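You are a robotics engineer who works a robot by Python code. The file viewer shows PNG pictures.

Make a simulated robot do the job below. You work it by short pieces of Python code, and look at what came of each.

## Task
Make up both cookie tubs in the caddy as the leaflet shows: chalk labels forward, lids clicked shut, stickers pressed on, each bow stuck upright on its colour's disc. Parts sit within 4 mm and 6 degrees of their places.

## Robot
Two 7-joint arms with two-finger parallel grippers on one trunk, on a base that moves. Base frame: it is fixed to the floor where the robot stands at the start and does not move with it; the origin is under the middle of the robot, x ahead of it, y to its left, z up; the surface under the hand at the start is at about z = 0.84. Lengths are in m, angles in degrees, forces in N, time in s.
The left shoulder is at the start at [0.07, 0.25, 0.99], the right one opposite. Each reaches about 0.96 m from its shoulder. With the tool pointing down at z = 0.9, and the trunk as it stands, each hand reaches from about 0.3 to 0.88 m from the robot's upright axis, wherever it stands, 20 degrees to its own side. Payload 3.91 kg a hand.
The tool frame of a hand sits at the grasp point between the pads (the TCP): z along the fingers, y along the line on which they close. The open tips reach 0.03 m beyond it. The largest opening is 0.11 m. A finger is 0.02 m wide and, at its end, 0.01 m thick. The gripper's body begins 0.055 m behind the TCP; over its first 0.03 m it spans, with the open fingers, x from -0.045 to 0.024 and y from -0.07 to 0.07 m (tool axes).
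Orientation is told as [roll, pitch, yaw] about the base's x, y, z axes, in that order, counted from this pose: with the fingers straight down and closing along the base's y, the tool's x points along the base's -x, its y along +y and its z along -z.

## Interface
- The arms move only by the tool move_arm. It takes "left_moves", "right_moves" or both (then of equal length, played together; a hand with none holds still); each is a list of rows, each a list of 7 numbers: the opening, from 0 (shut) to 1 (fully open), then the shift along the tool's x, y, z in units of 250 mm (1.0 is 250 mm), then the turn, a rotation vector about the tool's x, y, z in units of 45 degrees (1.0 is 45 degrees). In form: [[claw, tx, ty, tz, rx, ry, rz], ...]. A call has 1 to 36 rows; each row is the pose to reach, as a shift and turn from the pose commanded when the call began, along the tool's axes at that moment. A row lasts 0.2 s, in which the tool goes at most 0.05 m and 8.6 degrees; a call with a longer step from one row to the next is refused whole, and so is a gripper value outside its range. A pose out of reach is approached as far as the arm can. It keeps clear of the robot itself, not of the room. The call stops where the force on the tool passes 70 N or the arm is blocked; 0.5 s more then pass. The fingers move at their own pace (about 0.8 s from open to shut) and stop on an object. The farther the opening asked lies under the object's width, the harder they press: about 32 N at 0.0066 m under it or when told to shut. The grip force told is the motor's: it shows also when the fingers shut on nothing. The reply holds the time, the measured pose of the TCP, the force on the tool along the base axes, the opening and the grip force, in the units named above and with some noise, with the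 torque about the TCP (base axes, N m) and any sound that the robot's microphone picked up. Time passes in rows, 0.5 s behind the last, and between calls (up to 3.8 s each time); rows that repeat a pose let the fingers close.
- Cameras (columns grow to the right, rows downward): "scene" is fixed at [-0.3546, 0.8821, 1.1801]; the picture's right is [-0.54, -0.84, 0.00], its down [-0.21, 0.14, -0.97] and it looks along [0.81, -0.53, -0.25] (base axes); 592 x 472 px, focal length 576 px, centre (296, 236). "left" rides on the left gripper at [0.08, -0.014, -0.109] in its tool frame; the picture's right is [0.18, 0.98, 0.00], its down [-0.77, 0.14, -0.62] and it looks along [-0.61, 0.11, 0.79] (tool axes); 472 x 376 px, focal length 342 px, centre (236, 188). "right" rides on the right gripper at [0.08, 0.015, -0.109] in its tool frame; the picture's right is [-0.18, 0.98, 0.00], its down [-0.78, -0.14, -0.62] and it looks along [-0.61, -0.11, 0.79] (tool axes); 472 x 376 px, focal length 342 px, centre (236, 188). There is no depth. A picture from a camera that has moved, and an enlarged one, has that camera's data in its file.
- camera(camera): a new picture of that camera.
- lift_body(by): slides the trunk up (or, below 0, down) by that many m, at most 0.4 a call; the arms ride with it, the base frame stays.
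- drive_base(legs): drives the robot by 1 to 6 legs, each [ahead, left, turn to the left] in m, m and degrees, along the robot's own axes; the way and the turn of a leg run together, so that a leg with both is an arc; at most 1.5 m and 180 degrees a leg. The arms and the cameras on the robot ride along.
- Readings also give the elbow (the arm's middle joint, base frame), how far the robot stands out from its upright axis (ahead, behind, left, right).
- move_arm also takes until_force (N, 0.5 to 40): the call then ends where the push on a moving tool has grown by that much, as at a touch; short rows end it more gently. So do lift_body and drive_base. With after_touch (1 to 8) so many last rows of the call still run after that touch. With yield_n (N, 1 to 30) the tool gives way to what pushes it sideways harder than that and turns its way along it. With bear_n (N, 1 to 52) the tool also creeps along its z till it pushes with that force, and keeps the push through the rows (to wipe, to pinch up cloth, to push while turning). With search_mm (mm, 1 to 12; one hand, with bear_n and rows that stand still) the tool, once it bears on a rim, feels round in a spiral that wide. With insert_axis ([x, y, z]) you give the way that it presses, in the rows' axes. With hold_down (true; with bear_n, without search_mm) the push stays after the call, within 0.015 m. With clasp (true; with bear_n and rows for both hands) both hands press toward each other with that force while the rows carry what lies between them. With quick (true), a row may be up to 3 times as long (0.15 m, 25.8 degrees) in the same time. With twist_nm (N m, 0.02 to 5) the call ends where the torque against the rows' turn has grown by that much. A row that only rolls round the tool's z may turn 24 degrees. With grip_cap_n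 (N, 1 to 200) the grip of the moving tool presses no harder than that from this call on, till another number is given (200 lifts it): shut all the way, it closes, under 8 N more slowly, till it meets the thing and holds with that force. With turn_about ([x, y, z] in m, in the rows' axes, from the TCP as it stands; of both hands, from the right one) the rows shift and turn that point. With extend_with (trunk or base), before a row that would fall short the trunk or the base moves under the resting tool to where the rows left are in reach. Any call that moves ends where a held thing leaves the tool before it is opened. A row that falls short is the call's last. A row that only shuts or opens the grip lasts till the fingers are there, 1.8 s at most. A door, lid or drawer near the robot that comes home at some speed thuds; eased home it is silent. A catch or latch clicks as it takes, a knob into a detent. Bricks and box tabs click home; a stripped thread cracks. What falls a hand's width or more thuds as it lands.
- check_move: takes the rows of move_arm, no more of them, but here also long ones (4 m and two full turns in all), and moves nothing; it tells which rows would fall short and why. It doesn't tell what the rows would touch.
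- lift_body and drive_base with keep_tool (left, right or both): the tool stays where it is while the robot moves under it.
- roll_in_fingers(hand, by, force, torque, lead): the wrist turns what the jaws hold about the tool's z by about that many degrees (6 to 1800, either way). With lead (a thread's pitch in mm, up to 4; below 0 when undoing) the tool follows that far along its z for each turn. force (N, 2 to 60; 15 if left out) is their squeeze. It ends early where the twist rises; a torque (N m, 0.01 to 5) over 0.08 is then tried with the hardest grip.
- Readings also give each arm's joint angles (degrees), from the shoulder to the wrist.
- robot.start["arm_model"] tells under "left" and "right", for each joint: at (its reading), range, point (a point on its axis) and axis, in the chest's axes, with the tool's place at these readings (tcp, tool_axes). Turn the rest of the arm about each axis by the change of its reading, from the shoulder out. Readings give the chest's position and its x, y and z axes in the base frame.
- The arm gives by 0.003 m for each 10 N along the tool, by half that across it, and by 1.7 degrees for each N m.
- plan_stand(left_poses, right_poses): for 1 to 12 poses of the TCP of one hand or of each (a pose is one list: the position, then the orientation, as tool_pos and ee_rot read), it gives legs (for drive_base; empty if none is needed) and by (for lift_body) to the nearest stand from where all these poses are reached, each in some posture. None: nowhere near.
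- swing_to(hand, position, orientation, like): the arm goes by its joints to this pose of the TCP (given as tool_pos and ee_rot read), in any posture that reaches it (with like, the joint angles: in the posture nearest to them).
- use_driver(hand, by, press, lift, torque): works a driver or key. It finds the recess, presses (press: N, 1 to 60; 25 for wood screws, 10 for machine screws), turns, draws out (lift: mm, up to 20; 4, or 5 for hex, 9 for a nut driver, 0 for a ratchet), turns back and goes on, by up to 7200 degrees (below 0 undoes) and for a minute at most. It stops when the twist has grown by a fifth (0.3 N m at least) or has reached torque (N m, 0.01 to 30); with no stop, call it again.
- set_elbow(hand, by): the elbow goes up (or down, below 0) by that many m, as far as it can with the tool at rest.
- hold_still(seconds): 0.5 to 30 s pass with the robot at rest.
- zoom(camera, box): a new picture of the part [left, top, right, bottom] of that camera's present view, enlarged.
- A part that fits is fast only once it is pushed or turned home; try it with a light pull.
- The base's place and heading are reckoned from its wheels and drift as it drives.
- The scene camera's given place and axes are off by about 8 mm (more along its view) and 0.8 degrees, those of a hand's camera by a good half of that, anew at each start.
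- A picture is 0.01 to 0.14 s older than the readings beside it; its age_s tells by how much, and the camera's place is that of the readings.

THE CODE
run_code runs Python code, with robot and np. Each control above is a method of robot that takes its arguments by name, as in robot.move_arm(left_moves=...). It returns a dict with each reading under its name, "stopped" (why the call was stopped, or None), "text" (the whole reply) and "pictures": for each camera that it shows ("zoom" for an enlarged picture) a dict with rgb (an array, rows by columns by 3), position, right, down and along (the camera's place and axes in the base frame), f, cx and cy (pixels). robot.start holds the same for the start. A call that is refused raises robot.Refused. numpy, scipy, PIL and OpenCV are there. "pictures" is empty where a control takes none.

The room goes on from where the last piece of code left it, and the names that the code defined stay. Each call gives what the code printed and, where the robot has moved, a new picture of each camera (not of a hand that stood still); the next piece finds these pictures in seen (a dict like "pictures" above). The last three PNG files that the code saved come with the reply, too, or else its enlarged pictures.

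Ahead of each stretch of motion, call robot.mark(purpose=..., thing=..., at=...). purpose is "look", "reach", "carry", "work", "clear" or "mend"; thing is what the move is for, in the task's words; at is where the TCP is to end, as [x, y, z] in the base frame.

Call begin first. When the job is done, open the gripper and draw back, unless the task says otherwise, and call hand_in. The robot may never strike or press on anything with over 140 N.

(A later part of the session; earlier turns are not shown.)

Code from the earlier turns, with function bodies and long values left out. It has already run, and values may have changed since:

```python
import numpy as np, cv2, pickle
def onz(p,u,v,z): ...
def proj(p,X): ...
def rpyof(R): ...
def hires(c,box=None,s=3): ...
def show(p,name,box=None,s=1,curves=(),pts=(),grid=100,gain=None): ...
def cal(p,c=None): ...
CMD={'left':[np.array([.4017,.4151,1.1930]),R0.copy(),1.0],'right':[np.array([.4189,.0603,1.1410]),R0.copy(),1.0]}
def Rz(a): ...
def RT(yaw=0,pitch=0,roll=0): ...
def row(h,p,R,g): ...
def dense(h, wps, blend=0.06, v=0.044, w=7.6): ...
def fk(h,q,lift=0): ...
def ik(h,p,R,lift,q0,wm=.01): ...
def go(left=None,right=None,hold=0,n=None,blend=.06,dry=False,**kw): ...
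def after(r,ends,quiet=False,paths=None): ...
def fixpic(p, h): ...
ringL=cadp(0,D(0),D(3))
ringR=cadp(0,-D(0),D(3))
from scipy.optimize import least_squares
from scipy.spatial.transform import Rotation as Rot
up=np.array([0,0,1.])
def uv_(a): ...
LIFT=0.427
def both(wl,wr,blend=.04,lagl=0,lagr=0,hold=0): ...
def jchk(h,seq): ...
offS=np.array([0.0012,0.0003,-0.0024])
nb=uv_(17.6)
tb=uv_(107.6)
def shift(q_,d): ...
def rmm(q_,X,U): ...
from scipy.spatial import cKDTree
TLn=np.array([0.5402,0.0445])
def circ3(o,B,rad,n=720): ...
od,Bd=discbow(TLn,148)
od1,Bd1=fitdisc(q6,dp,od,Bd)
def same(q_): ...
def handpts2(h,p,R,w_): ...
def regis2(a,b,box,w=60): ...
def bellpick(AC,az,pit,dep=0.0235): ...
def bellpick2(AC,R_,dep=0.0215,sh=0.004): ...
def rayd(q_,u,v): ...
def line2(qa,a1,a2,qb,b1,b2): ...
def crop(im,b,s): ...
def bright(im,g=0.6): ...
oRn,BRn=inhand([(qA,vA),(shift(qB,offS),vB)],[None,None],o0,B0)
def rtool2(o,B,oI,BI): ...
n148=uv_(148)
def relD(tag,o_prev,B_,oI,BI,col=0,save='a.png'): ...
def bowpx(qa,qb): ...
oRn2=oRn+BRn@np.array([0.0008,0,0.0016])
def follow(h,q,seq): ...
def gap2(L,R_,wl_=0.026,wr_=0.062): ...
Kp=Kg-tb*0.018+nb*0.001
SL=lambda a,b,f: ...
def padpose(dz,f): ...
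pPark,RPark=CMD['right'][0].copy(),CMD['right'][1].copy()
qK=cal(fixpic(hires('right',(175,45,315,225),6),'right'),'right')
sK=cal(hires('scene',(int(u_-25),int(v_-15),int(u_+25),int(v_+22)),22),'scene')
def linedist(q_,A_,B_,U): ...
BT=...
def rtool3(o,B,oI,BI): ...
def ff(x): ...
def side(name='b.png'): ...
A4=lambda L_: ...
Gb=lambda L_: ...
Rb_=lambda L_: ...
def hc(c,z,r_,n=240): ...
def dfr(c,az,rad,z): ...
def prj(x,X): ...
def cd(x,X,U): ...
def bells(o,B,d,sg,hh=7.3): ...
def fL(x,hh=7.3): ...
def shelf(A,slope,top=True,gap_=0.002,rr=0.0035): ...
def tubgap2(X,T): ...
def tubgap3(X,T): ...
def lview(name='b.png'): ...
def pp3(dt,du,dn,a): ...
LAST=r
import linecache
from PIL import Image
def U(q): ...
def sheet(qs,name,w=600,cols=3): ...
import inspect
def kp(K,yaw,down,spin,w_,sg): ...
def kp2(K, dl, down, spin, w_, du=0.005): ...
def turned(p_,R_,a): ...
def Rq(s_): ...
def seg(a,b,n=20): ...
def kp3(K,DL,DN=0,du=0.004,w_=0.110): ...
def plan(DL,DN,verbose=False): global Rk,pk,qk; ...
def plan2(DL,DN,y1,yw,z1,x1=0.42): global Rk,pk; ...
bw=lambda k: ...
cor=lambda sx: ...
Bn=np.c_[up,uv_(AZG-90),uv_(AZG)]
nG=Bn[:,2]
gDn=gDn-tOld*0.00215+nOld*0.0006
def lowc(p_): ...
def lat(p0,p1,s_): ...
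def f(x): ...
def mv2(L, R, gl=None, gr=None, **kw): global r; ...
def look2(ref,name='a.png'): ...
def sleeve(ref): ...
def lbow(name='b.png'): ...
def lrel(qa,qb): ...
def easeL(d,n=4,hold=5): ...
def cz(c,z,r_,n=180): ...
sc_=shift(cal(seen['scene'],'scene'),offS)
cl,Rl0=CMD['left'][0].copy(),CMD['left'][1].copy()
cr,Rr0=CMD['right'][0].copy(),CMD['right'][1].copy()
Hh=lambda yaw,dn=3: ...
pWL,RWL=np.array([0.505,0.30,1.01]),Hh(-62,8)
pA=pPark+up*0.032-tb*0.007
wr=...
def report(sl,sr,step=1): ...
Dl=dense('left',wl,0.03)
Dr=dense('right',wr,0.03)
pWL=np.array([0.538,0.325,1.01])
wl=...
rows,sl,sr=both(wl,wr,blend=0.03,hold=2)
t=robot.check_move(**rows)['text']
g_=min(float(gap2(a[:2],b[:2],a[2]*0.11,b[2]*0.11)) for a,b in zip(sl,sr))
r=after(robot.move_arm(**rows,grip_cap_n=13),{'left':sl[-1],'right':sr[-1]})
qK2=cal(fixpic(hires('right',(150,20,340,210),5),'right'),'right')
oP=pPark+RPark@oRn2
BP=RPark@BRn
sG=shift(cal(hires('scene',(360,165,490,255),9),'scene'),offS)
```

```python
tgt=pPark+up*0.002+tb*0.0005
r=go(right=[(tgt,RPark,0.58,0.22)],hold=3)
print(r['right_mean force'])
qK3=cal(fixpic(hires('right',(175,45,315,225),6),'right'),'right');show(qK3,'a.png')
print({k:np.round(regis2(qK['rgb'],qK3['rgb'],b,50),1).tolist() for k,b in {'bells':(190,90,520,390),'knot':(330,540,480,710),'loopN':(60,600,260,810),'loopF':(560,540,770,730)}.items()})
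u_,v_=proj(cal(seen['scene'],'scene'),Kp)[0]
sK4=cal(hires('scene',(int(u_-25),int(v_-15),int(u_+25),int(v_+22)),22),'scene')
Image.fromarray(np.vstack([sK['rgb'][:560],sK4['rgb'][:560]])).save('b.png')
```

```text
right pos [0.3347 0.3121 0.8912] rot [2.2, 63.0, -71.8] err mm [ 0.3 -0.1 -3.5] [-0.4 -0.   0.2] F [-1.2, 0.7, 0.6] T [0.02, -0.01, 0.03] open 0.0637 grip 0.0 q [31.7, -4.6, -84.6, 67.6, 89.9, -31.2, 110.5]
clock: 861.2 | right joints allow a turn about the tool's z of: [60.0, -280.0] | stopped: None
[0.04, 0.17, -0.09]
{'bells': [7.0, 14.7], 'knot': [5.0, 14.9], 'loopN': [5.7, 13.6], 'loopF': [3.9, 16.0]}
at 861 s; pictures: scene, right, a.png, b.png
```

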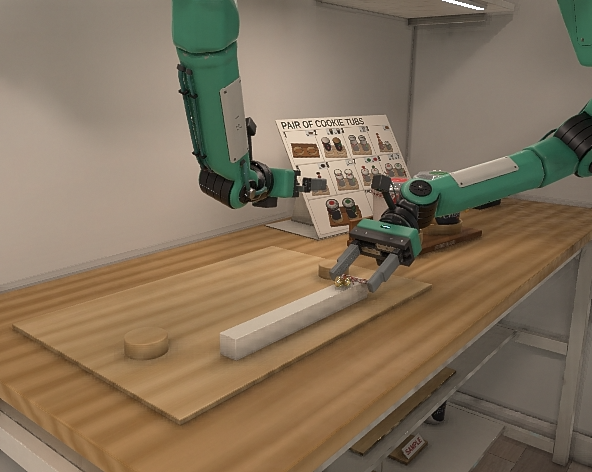

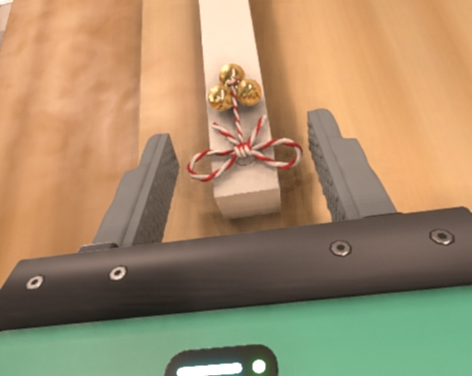

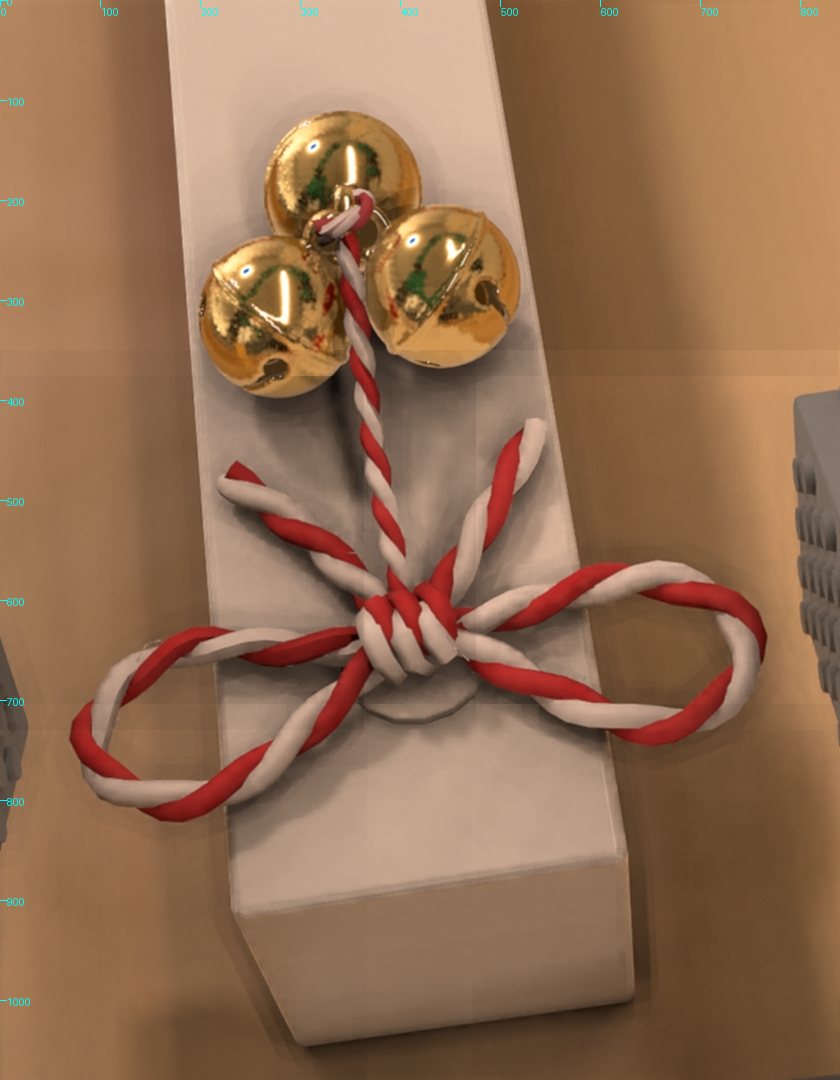

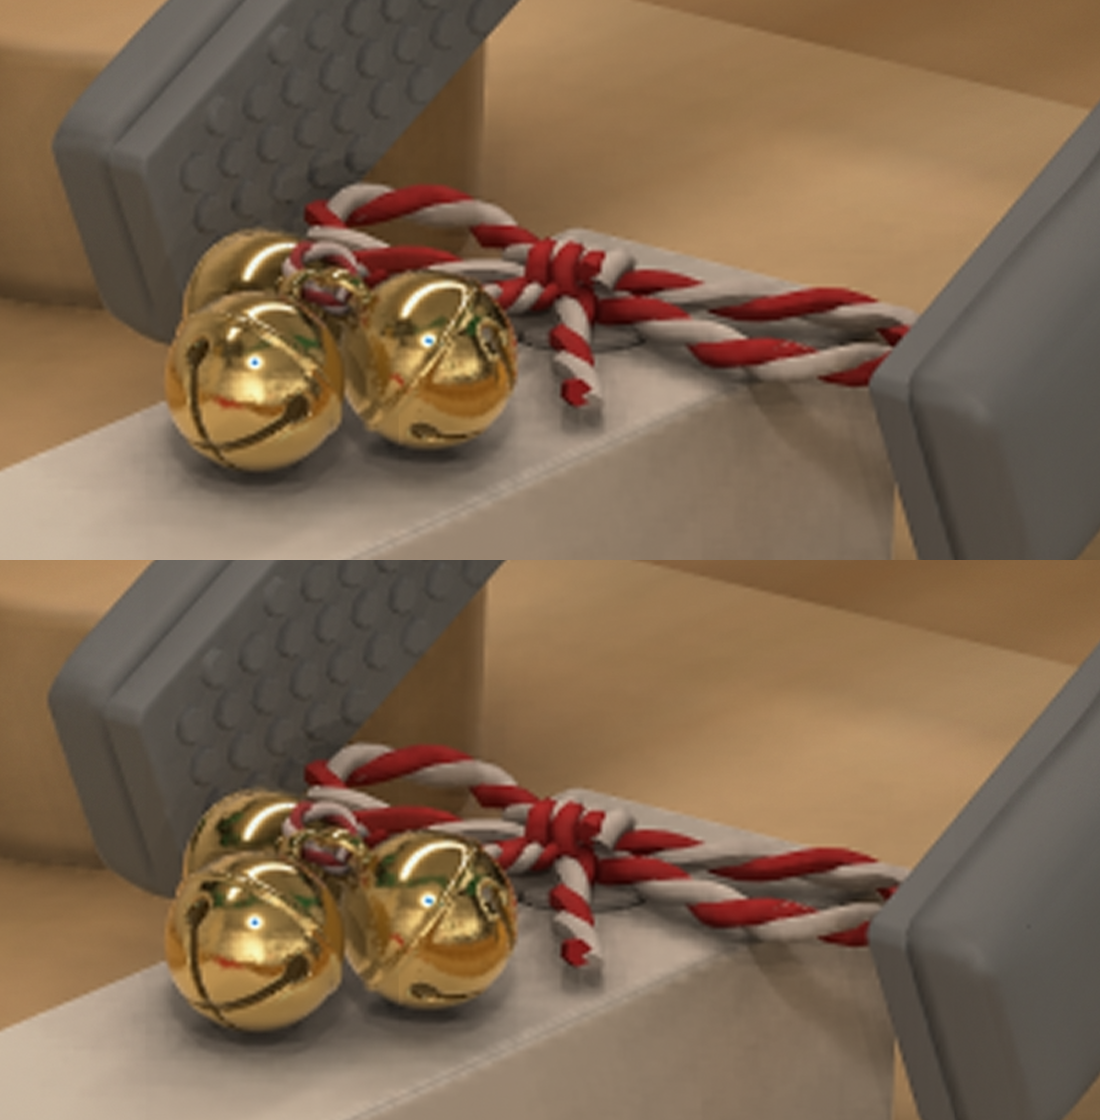

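```python
c,R_=CMD['right'][0].copy(),CMD['right'][1].copy()
c1=c+up*0.0005-nb*0.0002
sr=[(c1,R_,g) for g in (0.52,0.47,0.43,0.41,0.41,0.41)]+[(c1+up*z,R_,0.41) for z in (0.0008,0.0025,0.006,0.011,0.015,0.016,0.016)]
robot.mark(purpose='carry',thing='red bow',at=list(map(float,c1+up*0.016)))
r=after(robot.move_arm(right_moves=[row('right',*x) for x in sr],grip_cap_n=13),{'right':sr[-1]})
print([l for l in r['text'].split('\n') if not l.startswith(('left','right','chest','trunk','robot','stands','clock'))])
qK4=cal(fixpic(hires('right',(170,45,320,215),6),'right'),'right');pR,RR=CMD['right'][:2]
show(qK4,'a.png',pts=proj(qK4,np.array([pR+RR@(oRn2+BRn@BT[k]) for k in BT])))
sK5=shift(cal(hires('scene',(int(u_-25),int(v_-28),int(u_+30),int(v_+12)),20),'scene'),offS);show(sK5,'b.png',pts=proj(sK5,np.array([pR+RR@(oRn2+BRn@BT[k]) for k in BT])))
```

```text
right pos [0.3339 0.3123 0.9088] rot [2.4, 63.1, -71.7] err mm [-0.3  0.2 -2.1] [-0.2 -0.1  0.1] F [0.3, -0.1, 0.4] T [0.01, 0.0, 0.01] open 0.0521 grip 10.5 q [33.8, -3.8, -86.2, 70.8, 88.4, -30.2, 115.3]
clock: 864.7 | right joints allow a turn about the tool's z of: [60.0, -280.0] | stopped: None
[]
at 865 s; pictures: scene, right, a.png, b.png
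```

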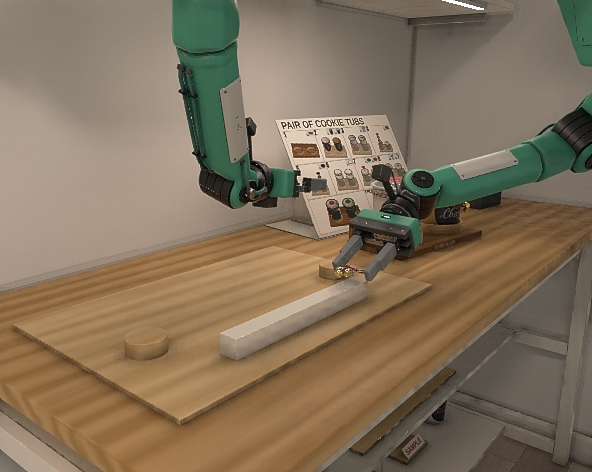

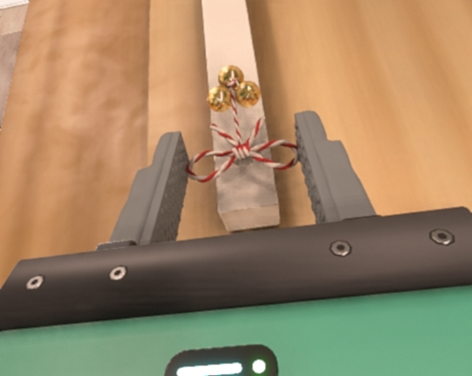

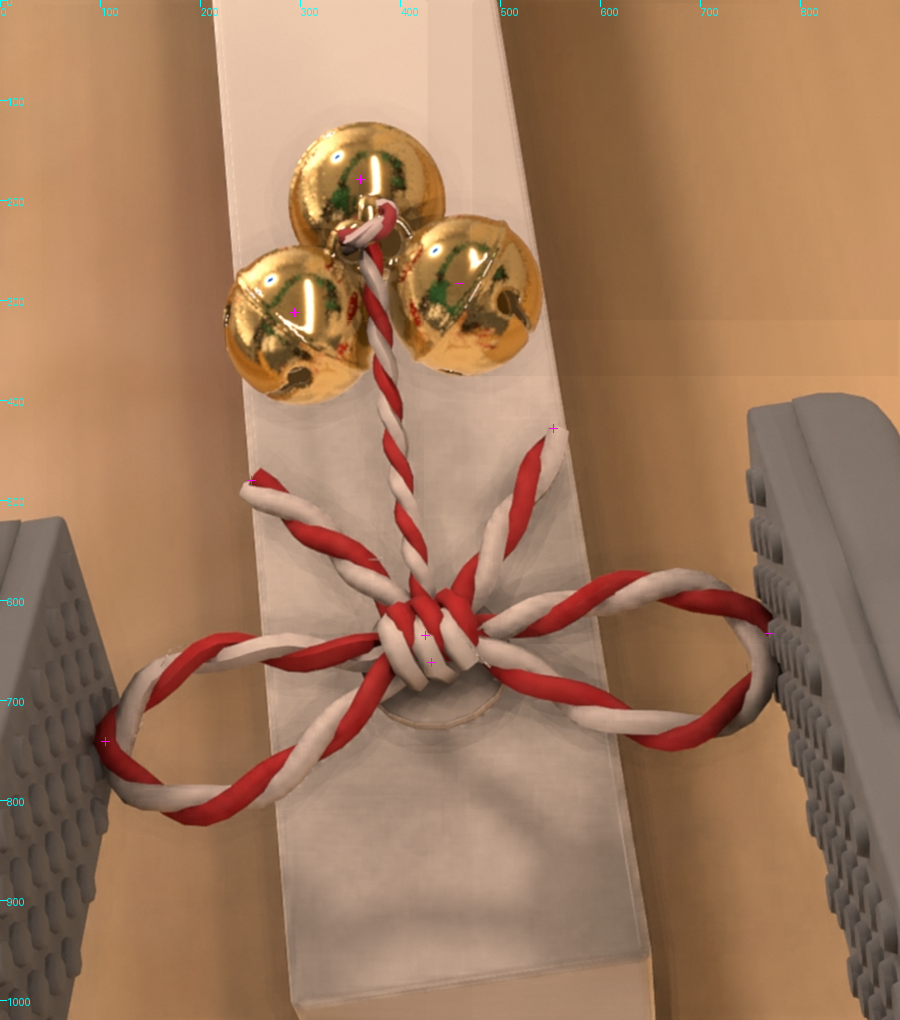

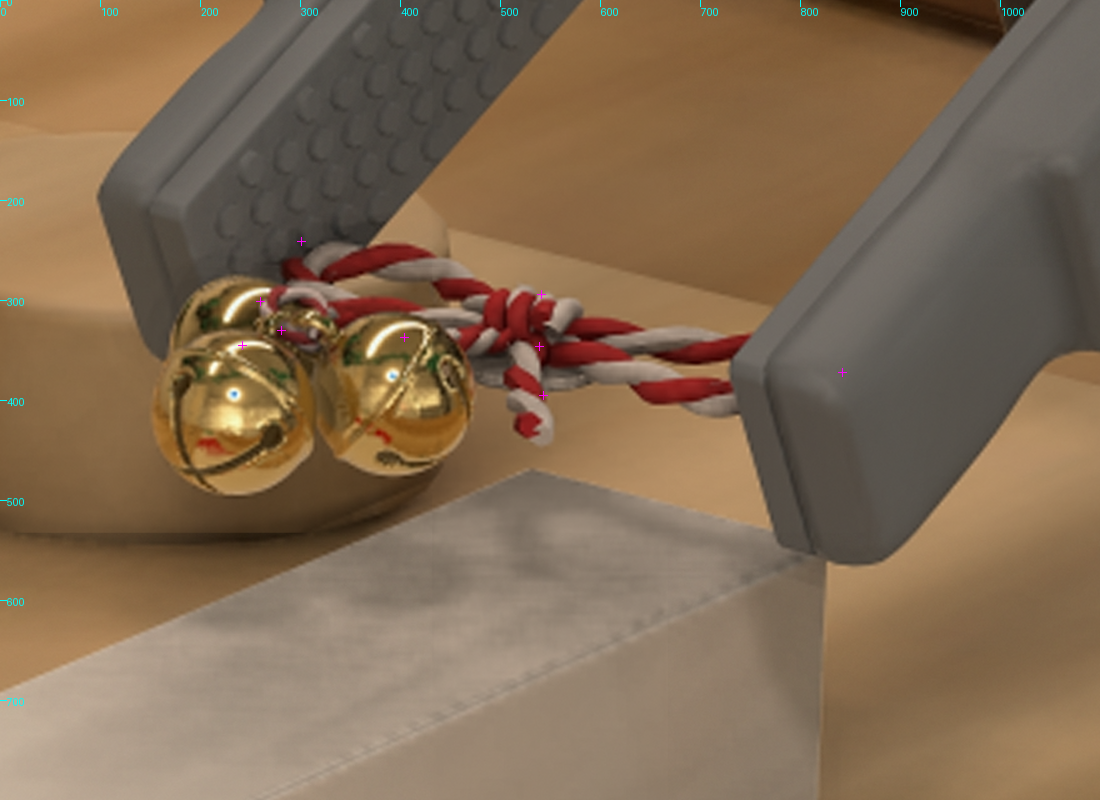

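```python
pR,RR=CMD['right'][:2];w=0.0521/2+0.0006
vr={'B':(367,200),'C':(303,325),'A':(463,295),'tR':(250,481),'tL':(557,432),'k':(428,638)}
vs={'B':(234,413),'C':(392,394),'tR':(532,425),'k':(520,316)}
fc=lambda sx,sy:pR+RR@np.array([sx*0.0096,sy*w,0.030])
print(proj(sK5,np.array([fc(1,1),fc(1,-1),fc(-1,-1)])))
def f(x):
    o=oRn2+x[:3];B=BRn@Rot.from_rotvec(x[3:6]).as_matrix();S=shift(sK5,x[6:9])
    W=lambda k:pR+RR@(o+B@BT[k])
    return np.r_[rmm(qK4,[W(k) for k in vr],list(vr.values()))/np.repeat([.15,.15,.15,.4,.4,.4],2),rmm(S,[W(k) for k in vs],list(vs.values()))/np.repeat([.2,.2,.5,.5],2),
                 rmm(S,[fc(1,1),fc(1,-1),fc(-1,-1)],[(178,218),(733,365),(778,547)])/0.4,x[6:9]/0.004,x[:3]/0.003,x[3:6]/0.1]
s=least_squares(f,np.zeros(9),x_scale=[1e-3]*3+[.02]*3+[1e-3]*3,loss='soft_l1');print(np.round(s.fun,1),np.round(s.x*1e3,1))
oRr=oRn2+s.x[:3];BRr=BRn@Rot.from_rotvec(s.x[3:6]).as_matrix();print(oRr,np.round(BRr,3))
print('corner rel pad',BRr.T@(np.array([-0.0096,0,0.030])-oRr)*1e3)
# red disc
Bn_g,nG_g,gDn_g=Bn.copy(),nG.copy(),gDn.copy()
AZR=148;Br=np.c_[up,uv_(AZR-90),uv_(AZR)];nR=Br[:,2];tR_=Br[:,1]
rD=np.array([0.4935,0.0745,0.947])
pRd,RRd=rtool3(rD+nR*0.018,Br,oRr,BRr);print(pRd,rpyof(RRd))
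def kpr(K,yaw,DN=3,du=0.004):
    R_=Hh(yaw,DN);return K+up*du-R_@np.array([0,0.055+0.0005,0.0295]),R_
XRd=handpts2('right',*rtool3(rD,Br,oRr,BRr),0.052);XRo=handpts2('right',*rtool3(rD,Br,oRr,BRr),0.066)
for yaw in (-50,-56,-62,-68):
    p_,R_=kpr(rD+nR*0.0075,yaw);X=handpts2('left',p_,R_,0.11)
    q_,e,m,el=ik('left',p_,R_,LIFT,np.array(LAST['left_joint angles']) if 'left_joint angles' in LAST else np.array([73.9,61.9,-130.4,88.6,-135.6,-50.8,19.4]))
    print(yaw,np.round(p_,3),round(cKDTree(np.vstack([XRd,XRo])).query(X)[0].min(),3),round(float(tubgap3(X[X@np.r_[Rz(0)[0]]>0.53],ringL)[0]),3),np.round(X.max(0),3),round(X[:,2].min(),3),np.round(q_),round(e,3),round(m))
```

```text
[[193.2552 176.736 ]
 [740.9827 327.3316]
 [792.2255 509.9801]]
[-0.4  0.  -1.5 -0.2  0.6 -0.   1.4  1.8  0.3  0.9  0.4 -1.1 -1.4  0.2  0.  -0.8  0.3  1.8  1.7  0.2  1.1 -0.6 -0.6  0.3  0.6  0.3 -0.2 -0.1  0.9
  0.2  0.2 -0.4 -0.  -0.8  0.1] [  0.6   0.5  -1.2  -2.3 -82.9   7.5  -0.9  -0.2   3.4]
[-0.0045  0.0005  0.0234] [[-0.437 -0.002  0.9  ]
 [ 0.036  0.999  0.02 ]
 [-0.899  0.041 -0.436]]
corner rel pad [-3.7231 -0.26   -7.5011]
[0.4654 0.0903 0.9661] [  2.2616 -25.8935 -31.8425]
-50 [0.511 0.137 0.953] 0.017 0.049 [0.58  0.374 1.072] 0.91 [  37.   48.  -93.   94. -113.  -35.  -17.] 0.0 50
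-56 [0.517 0.134 0.953] 0.016 0.042 [0.588 0.384 1.072] 0.91 [  44.   47. -101.   91. -120.  -37.   -8.] 0.0 44
-62 [0.522 0.131 0.953] 0.013 0.036 [0.594 0.391 1.072] 0.91 [  50.   45. -107.   88. -126.  -40.    1.] 0.0 38
-68 [0.528 0.127 0.953] 0.01 0.029 [0.599 0.395 1.072] 0.91 [  55.   43. -113.   84. -132.  -44.    8.] 0.0 32
at 865 s; pictures: none, as the robot has not moved
```

```python
pkR,RkR=kpr(rD+nR*0.0075,-62)
preL=pkR+nR*0.030
cr,Rr0=CMD['right'][0].copy(),CMD['right'][1].copy();cl,Rl0=CMD['left'][0].copy(),CMD['left'][1].copy()
wr=[(cr+up*0.028-tb*0.018,Rr0,0.41,0.7),(np.array([0.385,0.18,0.975]),SL(Rr0,RRd,0.55),0.41,0.9),(pRd+nR*0.028+up*0.008,RRd,0.41,0.9),(pRd,RRd,0.41,0.4)]
wl=[(preL-RkR[:,2]*0.085+up*0.012,RkR,1.0,0.6),(preL-RkR[:,2]*0.035,RkR,1.0,0.6),(preL,RkR,1.0,0.35)]
rows,sl,sr=both(wl,wr,blend=0.025,lagl=11,hold=4)
gDn=gDn_g
report(sl,sr)
rb=[min(float(tubgap3(np.array([b[0]+b[1]@(oRr+BRr@BT[k]) for k in BT]),ringL)[0]),9) for b in sr];print(np.round(rb,3))
```

```text
26 min dist 0.066 every row is in reach
[0.54 0.33 1.01] [0.34 0.31 0.92] hh 0.062 arm-hand 0.169 arms 0.36 tub 0.169 0.051 gbow 0.229 low 0.973 0.898 xmax 0.61 19 19
[0.54 0.33 1.01] [0.34 0.29 0.94] hh 0.058 arm-hand 0.176 arms 0.37 tub 0.169 0.056 gbow 0.221 low 0.973 0.914 xmax 0.61 19 21
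[0.54 0.33 1.01] [0.35 0.28 0.94] hh 0.058 arm-hand 0.178 arms 0.37 tub 0.169 0.071 gbow 0.228 low 0.973 0.917 xmax 0.61 19 21
[0.54 0.33 1.01] [0.35 0.26 0.95] hh 0.059 arm-hand 0.183 arms 0.37 tub 0.169 0.083 gbow 0.24 low 0.973 0.919 xmax 0.61 19 22
[0.54 0.33 1.01] [0.36 0.25 0.95] hh 0.061 arm-hand 0.189 arms 0.38 tub 0.169 0.089 gbow 0.255 low 0.973 0.921 xmax 0.61 19 22
[0.54 0.33 1.01] [0.36 0.24 0.96] hh 0.064 arm-hand 0.197 arms 0.38 tub 0.169 0.091 gbow 0.273 low 0.973 0.923 xmax 0.61 19 23
[0.54 0.33 1.01] [0.37 0.22 0.96] hh 0.069 arm-hand 0.205 arms 0.38 tub 0.169 0.097 gbow 0.287 low 0.973 0.926 xmax 0.61 19 23
[0.54 0.33 1.01] [0.37 0.21 0.97] hh 0.074 arm-hand 0.213 arms 0.39 tub 0.169 0.099 gbow 0.291 low 0.973 0.93 xmax 0.61 19 24
[0.54 0.33 1.01] [0.38 0.19 0.97] hh 0.08 arm-hand 0.22 arms 0.39 tub 0.169 0.097 gbow 0.287 low 0.973 0.934 xmax 0.61 19 24
[0.54 0.33 1.01] [0.39 0.18 0.97] hh 0.084 arm-hand 0.226 arms 0.39 tub 0.169 0.091 gbow 0.28 low 0.973 0.936 xmax 0.61 19 24
[0.54 0.33 1.01] [0.39 0.17 0.97] hh 0.086 arm-hand 0.228 arms 0.39 tub 0.169 0.087 gbow 0.269 low 0.973 0.938 xmax 0.61 19 24
[0.53 0.32 1.01] [0.4  0.16 0.97] hh 0.079 arm-hand 0.223 arms 0.38 tub 0.163 0.082 gbow 0.259 low 0.97 0.94 xmax 0.6 20 24
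[0.52 0.3  1.  ] [0.41 0.14 0.97] hh 0.064 arm-hand 0.212 arms 0.36 tub 0.15 0.077 gbow 0.249 low 0.963 0.939 xmax 0.59 21 24
[0.5  0.28 0.99] [0.42 0.13 0.97] hh 0.047 arm-hand 0.2 arms 0.35 tub 0.137 0.074 gbow 0.241 low 0.954 0.939 xmax 0.58 23 22
[0.49 0.26 0.99] [0.43 0.12 0.97] hh 0.036 arm-hand 0.189 arms 0.33 tub 0.126 0.063 gbow 0.233 low 0.945 0.94 xmax 0.56 25 20
[0.47 0.24 0.98] [0.44 0.11 0.97] hh 0.032 arm-hand 0.178 arms 0.31 tub 0.117 0.049 gbow 0.226 low 0.936 0.941 xmax 0.55 27 17
[0.46 0.22 0.97] [0.45 0.1  0.97] hh 0.034 arm-hand 0.172 arms 0.3 tub 0.107 0.036 gbow 0.215 low 0.927 0.939 xmax 0.53 29 16
[0.47 0.2  0.96] [0.46 0.09 0.97] hh 0.032 arm-hand 0.158 arms 0.29 tub 0.085 0.023 gbow 0.203 low 0.919 0.935 xmax 0.54 32 17
[0.48 0.18 0.96] [0.47 0.09 0.97] hh 0.021 arm-hand 0.145 arms 0.28 tub 0.063 0.017 gbow 0.198 low 0.913 0.934 xmax 0.55 34 17
[0.49 0.16 0.95] [0.47 0.09 0.97] hh 0.016 arm-hand 0.138 arms 0.27 tub 0.049 0.017 gbow 0.198 low 0.911 0.934 xmax 0.56 35 17
[0.49 0.15 0.95] [0.47 0.09 0.97] hh 0.016 arm-hand 0.132 arms 0.26 tub 0.038 0.017 gbow 0.198 low 0.911 0.934 xmax 0.57 36 17
[0.5  0.15 0.95] [0.47 0.09 0.97] hh 0.015 arm-hand 0.13 arms 0.25 tub 0.032 0.017 gbow 0.198 low 0.91 0.934 xmax 0.57 36 17
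[0.5  0.15 0.95] [0.47 0.09 0.97] hh 0.015 arm-hand 0.13 arms 0.25 tub 0.032 0.017 gbow 0.198 low 0.91 0.934 xmax 0.57 36 17
[0.5  0.15 0.95] [0.47 0.09 0.97] hh 0.015 arm-hand 0.13 arms 0.25 tub 0.032 0.017 gbow 0.198 low 0.91 0.934 xmax 0.57 36 17
[0.5  0.15 0.95] [0.47 0.09 0.97] hh 0.015 arm-hand 0.13 arms 0.25 tub 0.032 0.017 gbow 0.198 low 0.91 0.934 xmax 0.57 36 17
[0.5  0.15 0.95] [0.47 0.09 0.97] hh 0.015 arm-hand 0.13 arms 0.25 tub 0.032 0.017 gbow 0.198 low 0.91 0.934 xmax 0.57 36 17
[0.289 0.274 0.259 0.244 0.228 0.213 0.197 0.182 0.167 0.151 0.136 0.121 0.105 0.089 0.073 0.057 0.041 0.028 0.022 0.022 0.022 0.022 0.022 0.022
 0.022 0.022]
at 865 s; pictures: scene
```

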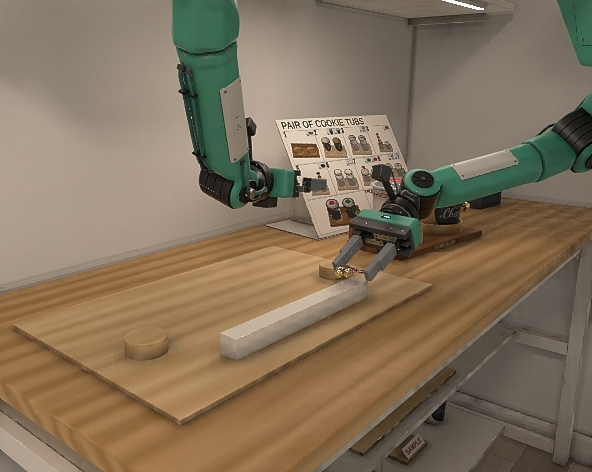

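```python
rows,sl,sr=both(wl,wr,blend=0.025,lagl=13,hold=4)
gb_=min(cKDTree(handpts2('left',a[0],a[1],0.11)).query(np.array([b[0]+b[1]@(oRr+BRr@BT[k]) for k in BT]))[0].min() for a,b in zip(sl,sr));print(gb_)
t=robot.check_move(**rows)['text'];assert 'every row' in t and gb_>0.01
robot.mark(purpose='carry',thing='red bow',at=list(map(float,pRd)))
r=after(robot.move_arm(**rows),{'left':sl[-1],'right':sr[-1]})
print(r['left_mean force'],r['right_mean force'])
Bn,nG,tG=Br,nR,tR_      # the helpers now work in the red disc's frame
qP,gD=relD('clear',rD,Br,oRr,BRr,col=0)
qL1=cal(fixpic(hires('left',(230,20,472,260),4),'left'),'left');show(qL1,'b.png')
sP=shift(cal(hires('scene',(365,165,490,250),9),'scene'),offS);show(sP,'c.png',grid=0)
```

```text
28 min dist 0.066 every row is in reach
0.015106774741272934
left pos [0.4967 0.1454 0.9532] rot [-2.1, 86.8, 116.0] err mm [-0.2 -1.   0.7] [ 0.2 -0.   0.1] F [-0.4, -0.8, 0.3] T [0.03, -0.01, 0.0] open 0.1103 grip 0.1 q [56.4, 47.2, -118.4, 92.9, -117.5, -44.3, -7.2]
right pos [0.4651 0.0887 0.9653] rot [2.2, -26.1, -31.9] err mm [-0.3 -1.6 -0.8] [-0.2 -0.1 -0.1] F [0.4, 0.7, 0.3] T [0.05, 0.0, 0.0] open 0.0521 grip 11.2 q [74.3, -4.0, -116.9, 92.5, 52.0, -84.3, 140.8]
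clock: 870.4 | left joints allow a turn about the tool's z of: [190.0, -180.0] | right joints allow a turn about the tool's z of: [90.0, -320.0] | stopped: None
[0.22, -0.1, 0.13] [-0.14, -0.05, -0.2]
clear FR [-0.2  -0.12  0.09] FL [ 0.2 -0.1  0.1] bow-disc [-0.16 -0.8  19.4 ] md 0.59 open 0.0521 11.2 []
at 870 s; pictures: scene, right, left, a.png, b.png, c.png
```

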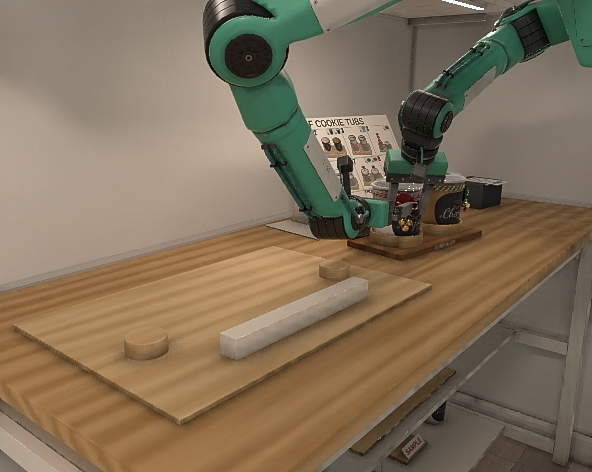

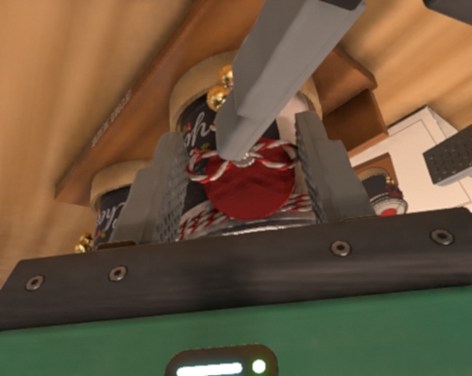

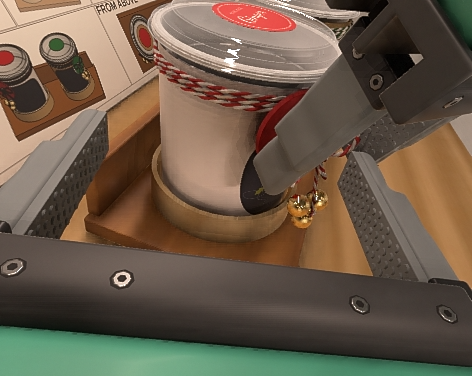

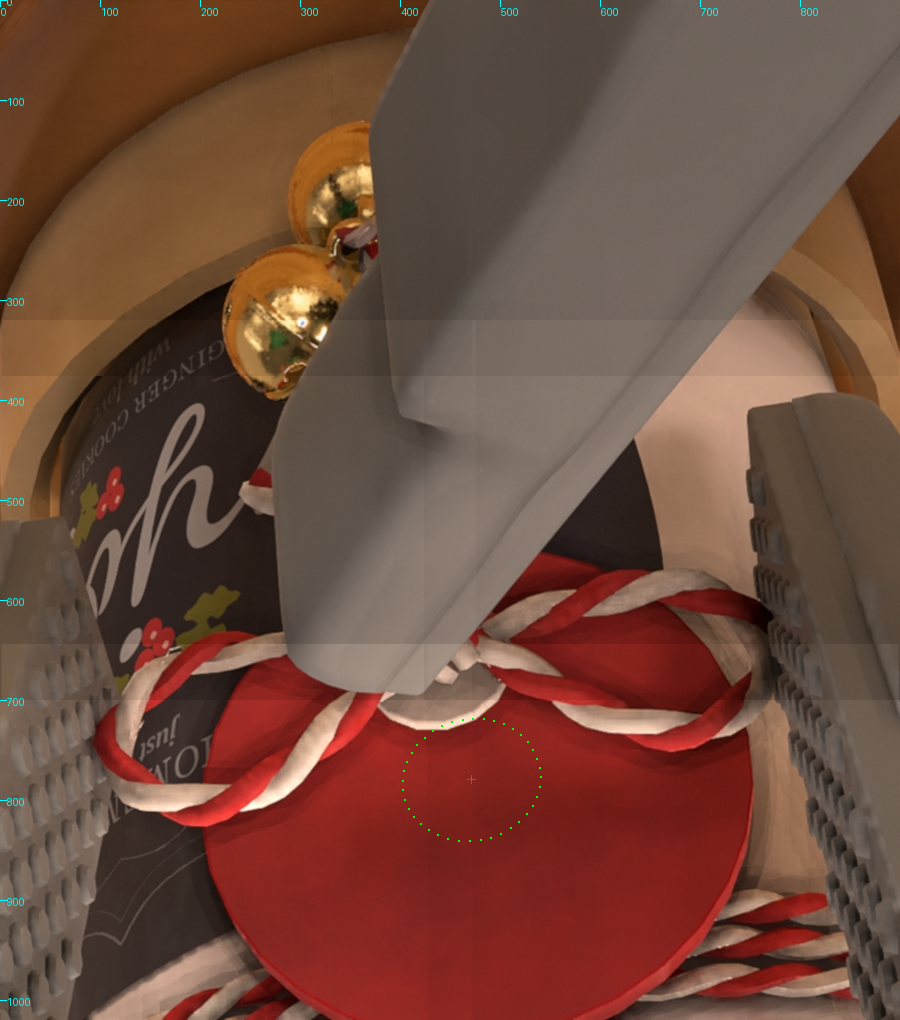

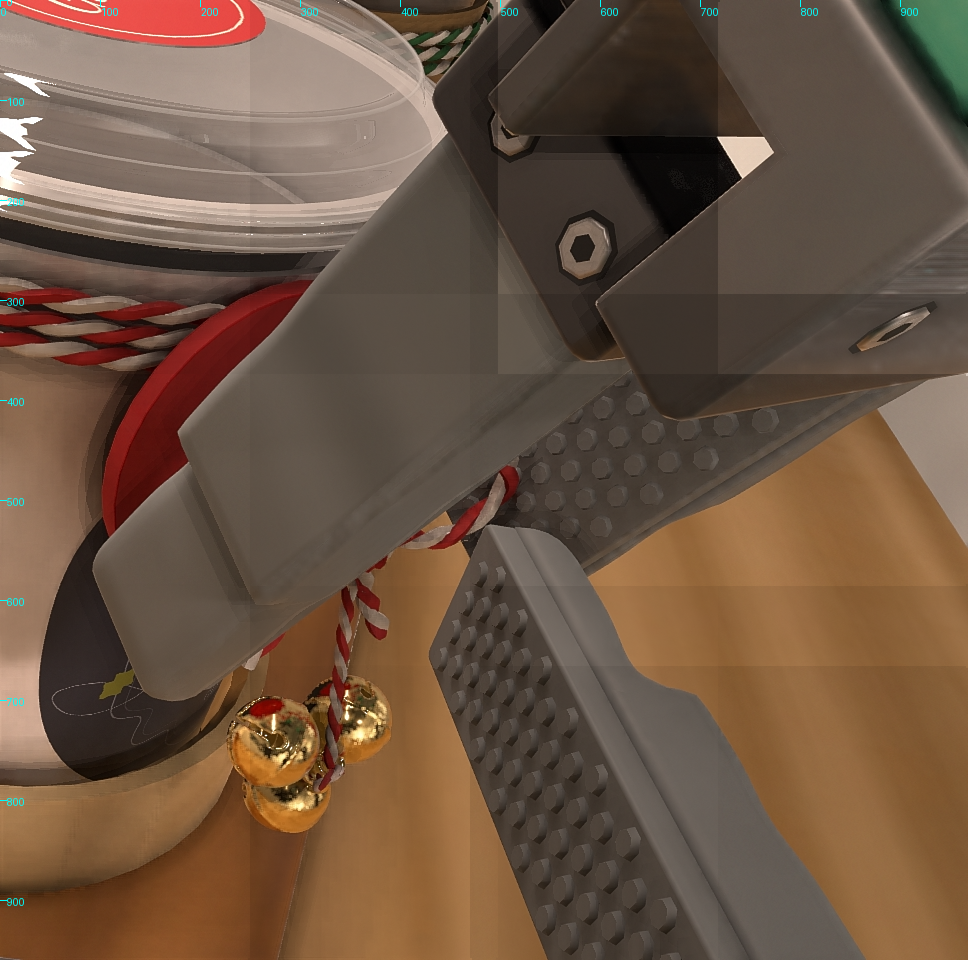

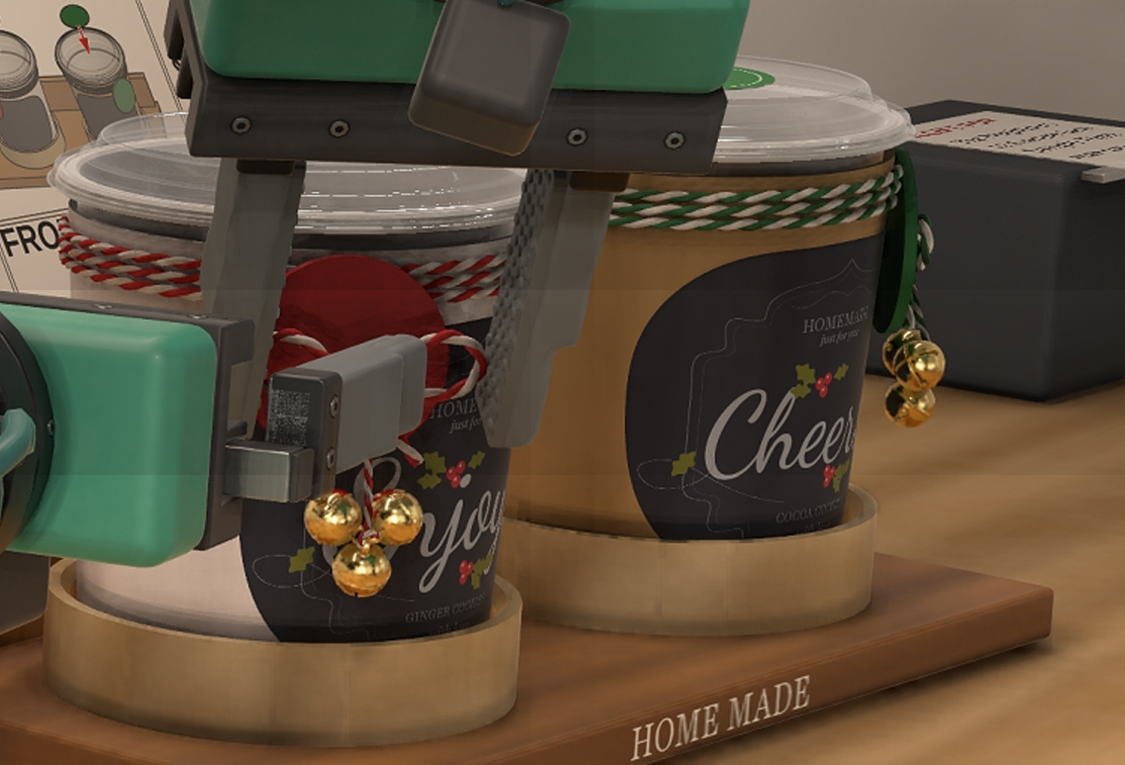

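```python
pL,RL=CMD['left'][:2];pR,RR=CMD['right'][:2];wL=0.1103
bw=lambda k,o=None,B=None:pR+RR@((oRr if o is None else o)+(BRr if B is None else B)@BT[k])
cor=lambda sx:pL+RL@np.array([sx*0.0096,wL/2,0.030])
obsL={'A':(273,742),'C':(348,718),'B':(287,788),'tR':(379,630)}
obsS={'A':(333,519),'C':(395,517),'B':(362,570),'tR':(417,460)}
print({k:np.round(proj(sP,np.array([bw(k)]))[0]) for k in obsS})
def f(x):
    d=x[:3];o=oRr+x[3:6];B=BRr@Rot.from_rotvec(x[6:9]).as_matrix()
    return np.r_[rmm(shift(qL1,d),[bw(k,o,B) for k in obsL],list(obsL.values()))/np.repeat([0.2,0.2,0.3,0.5],2),rmm(qP,[cor(1)+d],[(422,694)])/0.3,
       rmm(shift(qL1,d),[pR+RR@np.array([-0.0096,0.0266+0.0085,0.029])],[(96,570)])/1.5,
       rmm(qK4,[CMDK[0]+CMDK[1]@(o+B@BT[k]) for k in vr],list(vr.values()))/np.repeat([.15,.15,.15,.4,.4,.4],2),
       rmm(shift(sP,x[9:12]),[bw(k,o,B) for k in obsS],list(obsS.values()))/np.repeat([0.2,0.2,0.2,0.6],2),x[9:12]/0.004,d/0.006,x[3:6]/0.0008,x[6:9]/0.05]
CMDK=(cr,Rr0)
s=least_squares(f,np.zeros(12),x_scale=[1e-3]*6+[.02]*3+[1e-3]*3,loss='soft_l1');print(np.round(s.fun,1),np.round(s.x*1e3,1))
dL4=s.x[:3].copy();oR2=oRr+s.x[3:6];BR2=BRr@Rot.from_rotvec(s.x[6:9]).as_matrix()
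pad=pR+RR@oR2
for sx in (1,-1): print('corner rel pad (u,t,n)',np.round(Br.T@(cor(sx)+dL4-pad)*1e3,1))
print('bow rot about u,t,n',Rot.from_matrix(Br.T@RR@BR2).as_rotvec(degrees=True),'pad-disc',np.round(Br.T@(pad-gD)*1e3,1),gD)
show(qP,'a.png',curves=[proj(qP,circ3(gD,Br,0.024,90))])
```

```text
{'A': array([334., 508.]), 'C': array([395., 508.]), 'B': array([361., 561.]), 'tR': array([418., 453.])}
[ 0.5 -0.4 -0.4  1.2 -0.6  1.   0.2 -1.   0.3 -1.   0.1 -1.4 -0.8  0.1 -1.4 -0.   0.7  0.   1.5  1.9  0.4  0.9  0.8 -1.1  1.  -1.7 -0.4  0.6 -0.5
  0.1  0.3  0.7  0.2 -0.1  0.5 -0.  -0.1 -0.1  0.   0.2 -0.1 -0.1  0.   0.1] [-0.  -0.3 -0.4  0.   0.2 -0.1 -6.1  1.1  6.   0.8 -0.6  2. ]
corner rel pad (u,t,n) [13.2 -0.6 18.3]
corner rel pad (u,t,n) [-6.  -0.1 19.2]
bow rot about u,t,n [-0.3473  0.0619  0.345 ] pad-disc [-0.1 -0.6 19.4] [0.4951 0.0742 0.9471]
at 870 s; pictures: a.png
```

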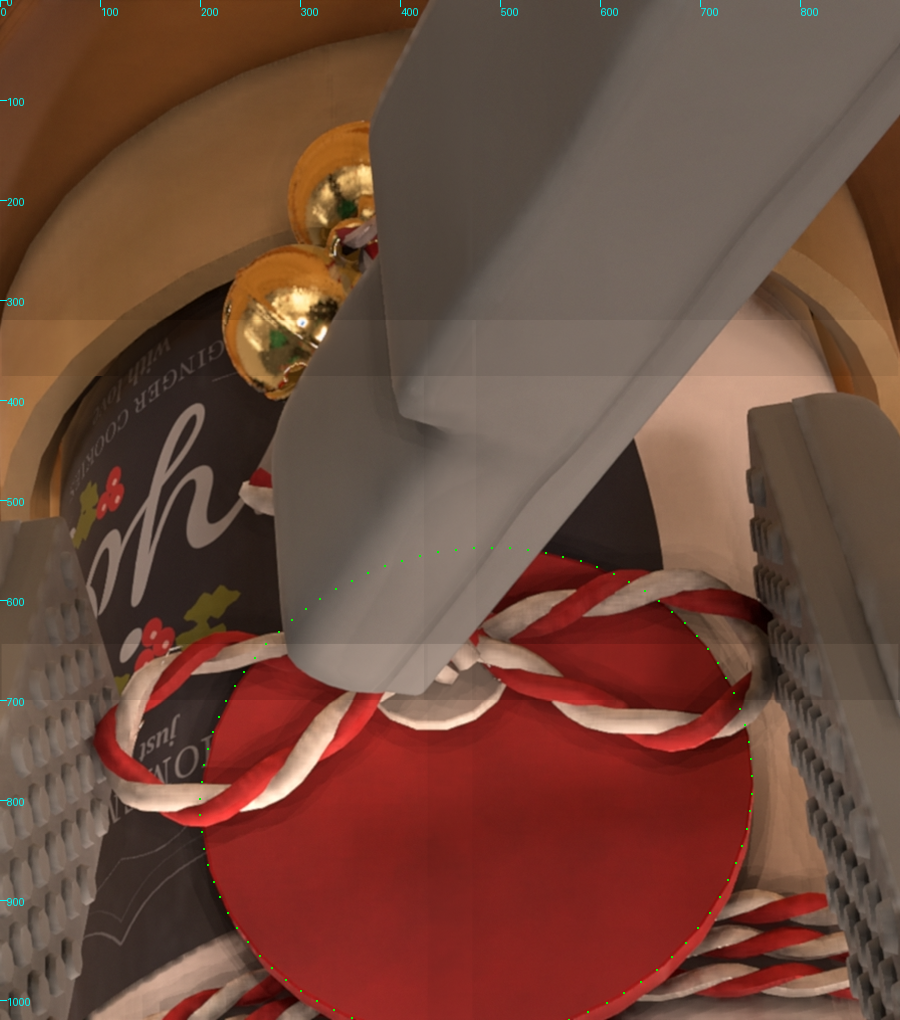

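```python
robot.mark(purpose='work',thing='red bow',at=list(map(float,CMD['right'][0]-nR*0.021)))
fs=[0.06,0.2,0.4,0.6,0.77,0.89,0.96,0.99,1,1,1,1,1,1]
mv2([(0.5*min(1,2*f_),0.9*min(1,2*f_),-27.0*f_) for f_ in fs],[(0.1*f_,0.6*min(1,2*f_),-17.2*f_) for f_ in fs],grip_cap_n=3)
qP2,gD2=relD('near',gD,Br,oR2,BR2,col=0)
qL2=cal(fixpic(hires('left',(240,70,410,260),5),'left'),'left');show(qL2,'b.png')
def sleeveR(ref=None):
    q_=shift(cal(hires('scene',(365,165,490,250),9),'scene'),offS)
    if ref is not None: print('scene mm right,down',{k:np.round(regis2(ref['rgb'],q_['rgb'],b,30)/4.3,2).tolist() for k,b in {'twineL':(55,210,190,295),'lidL':(45,130,170,215),'joy':(430,490,500,590),'low':(400,560,490,635)}.items()})
    return q_
sR1=sleeveR(sP);show(sR1,'c.png',grid=0)
```

```text
clock: 873.3 | left joints allow a turn about the tool's z of: [190.0, -180.0] | right joints allow a turn about the tool's z of: [90.0, -320.0] | stopped: None
FL [-0.22  0.14 -0.07] FR [-0.16 -0.18 -0.04] grip 4.6 0.0527 0.1103 None []
near FR [-0.16 -0.18 -0.04] FL [ 0.1  0.1 -0.2] bow-disc [0.17 0.99 3.21] md 0.41 open 0.0527 4.6 []
scene mm right,down {'twineL': [-0.0, -0.01], 'lidL': [-0.03, -0.0], 'joy': [0.0, 0.0], 'low': [-0.0, 0.01]}
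at 873 s; pictures: scene, right, left, a.png, b.png, c.png
```

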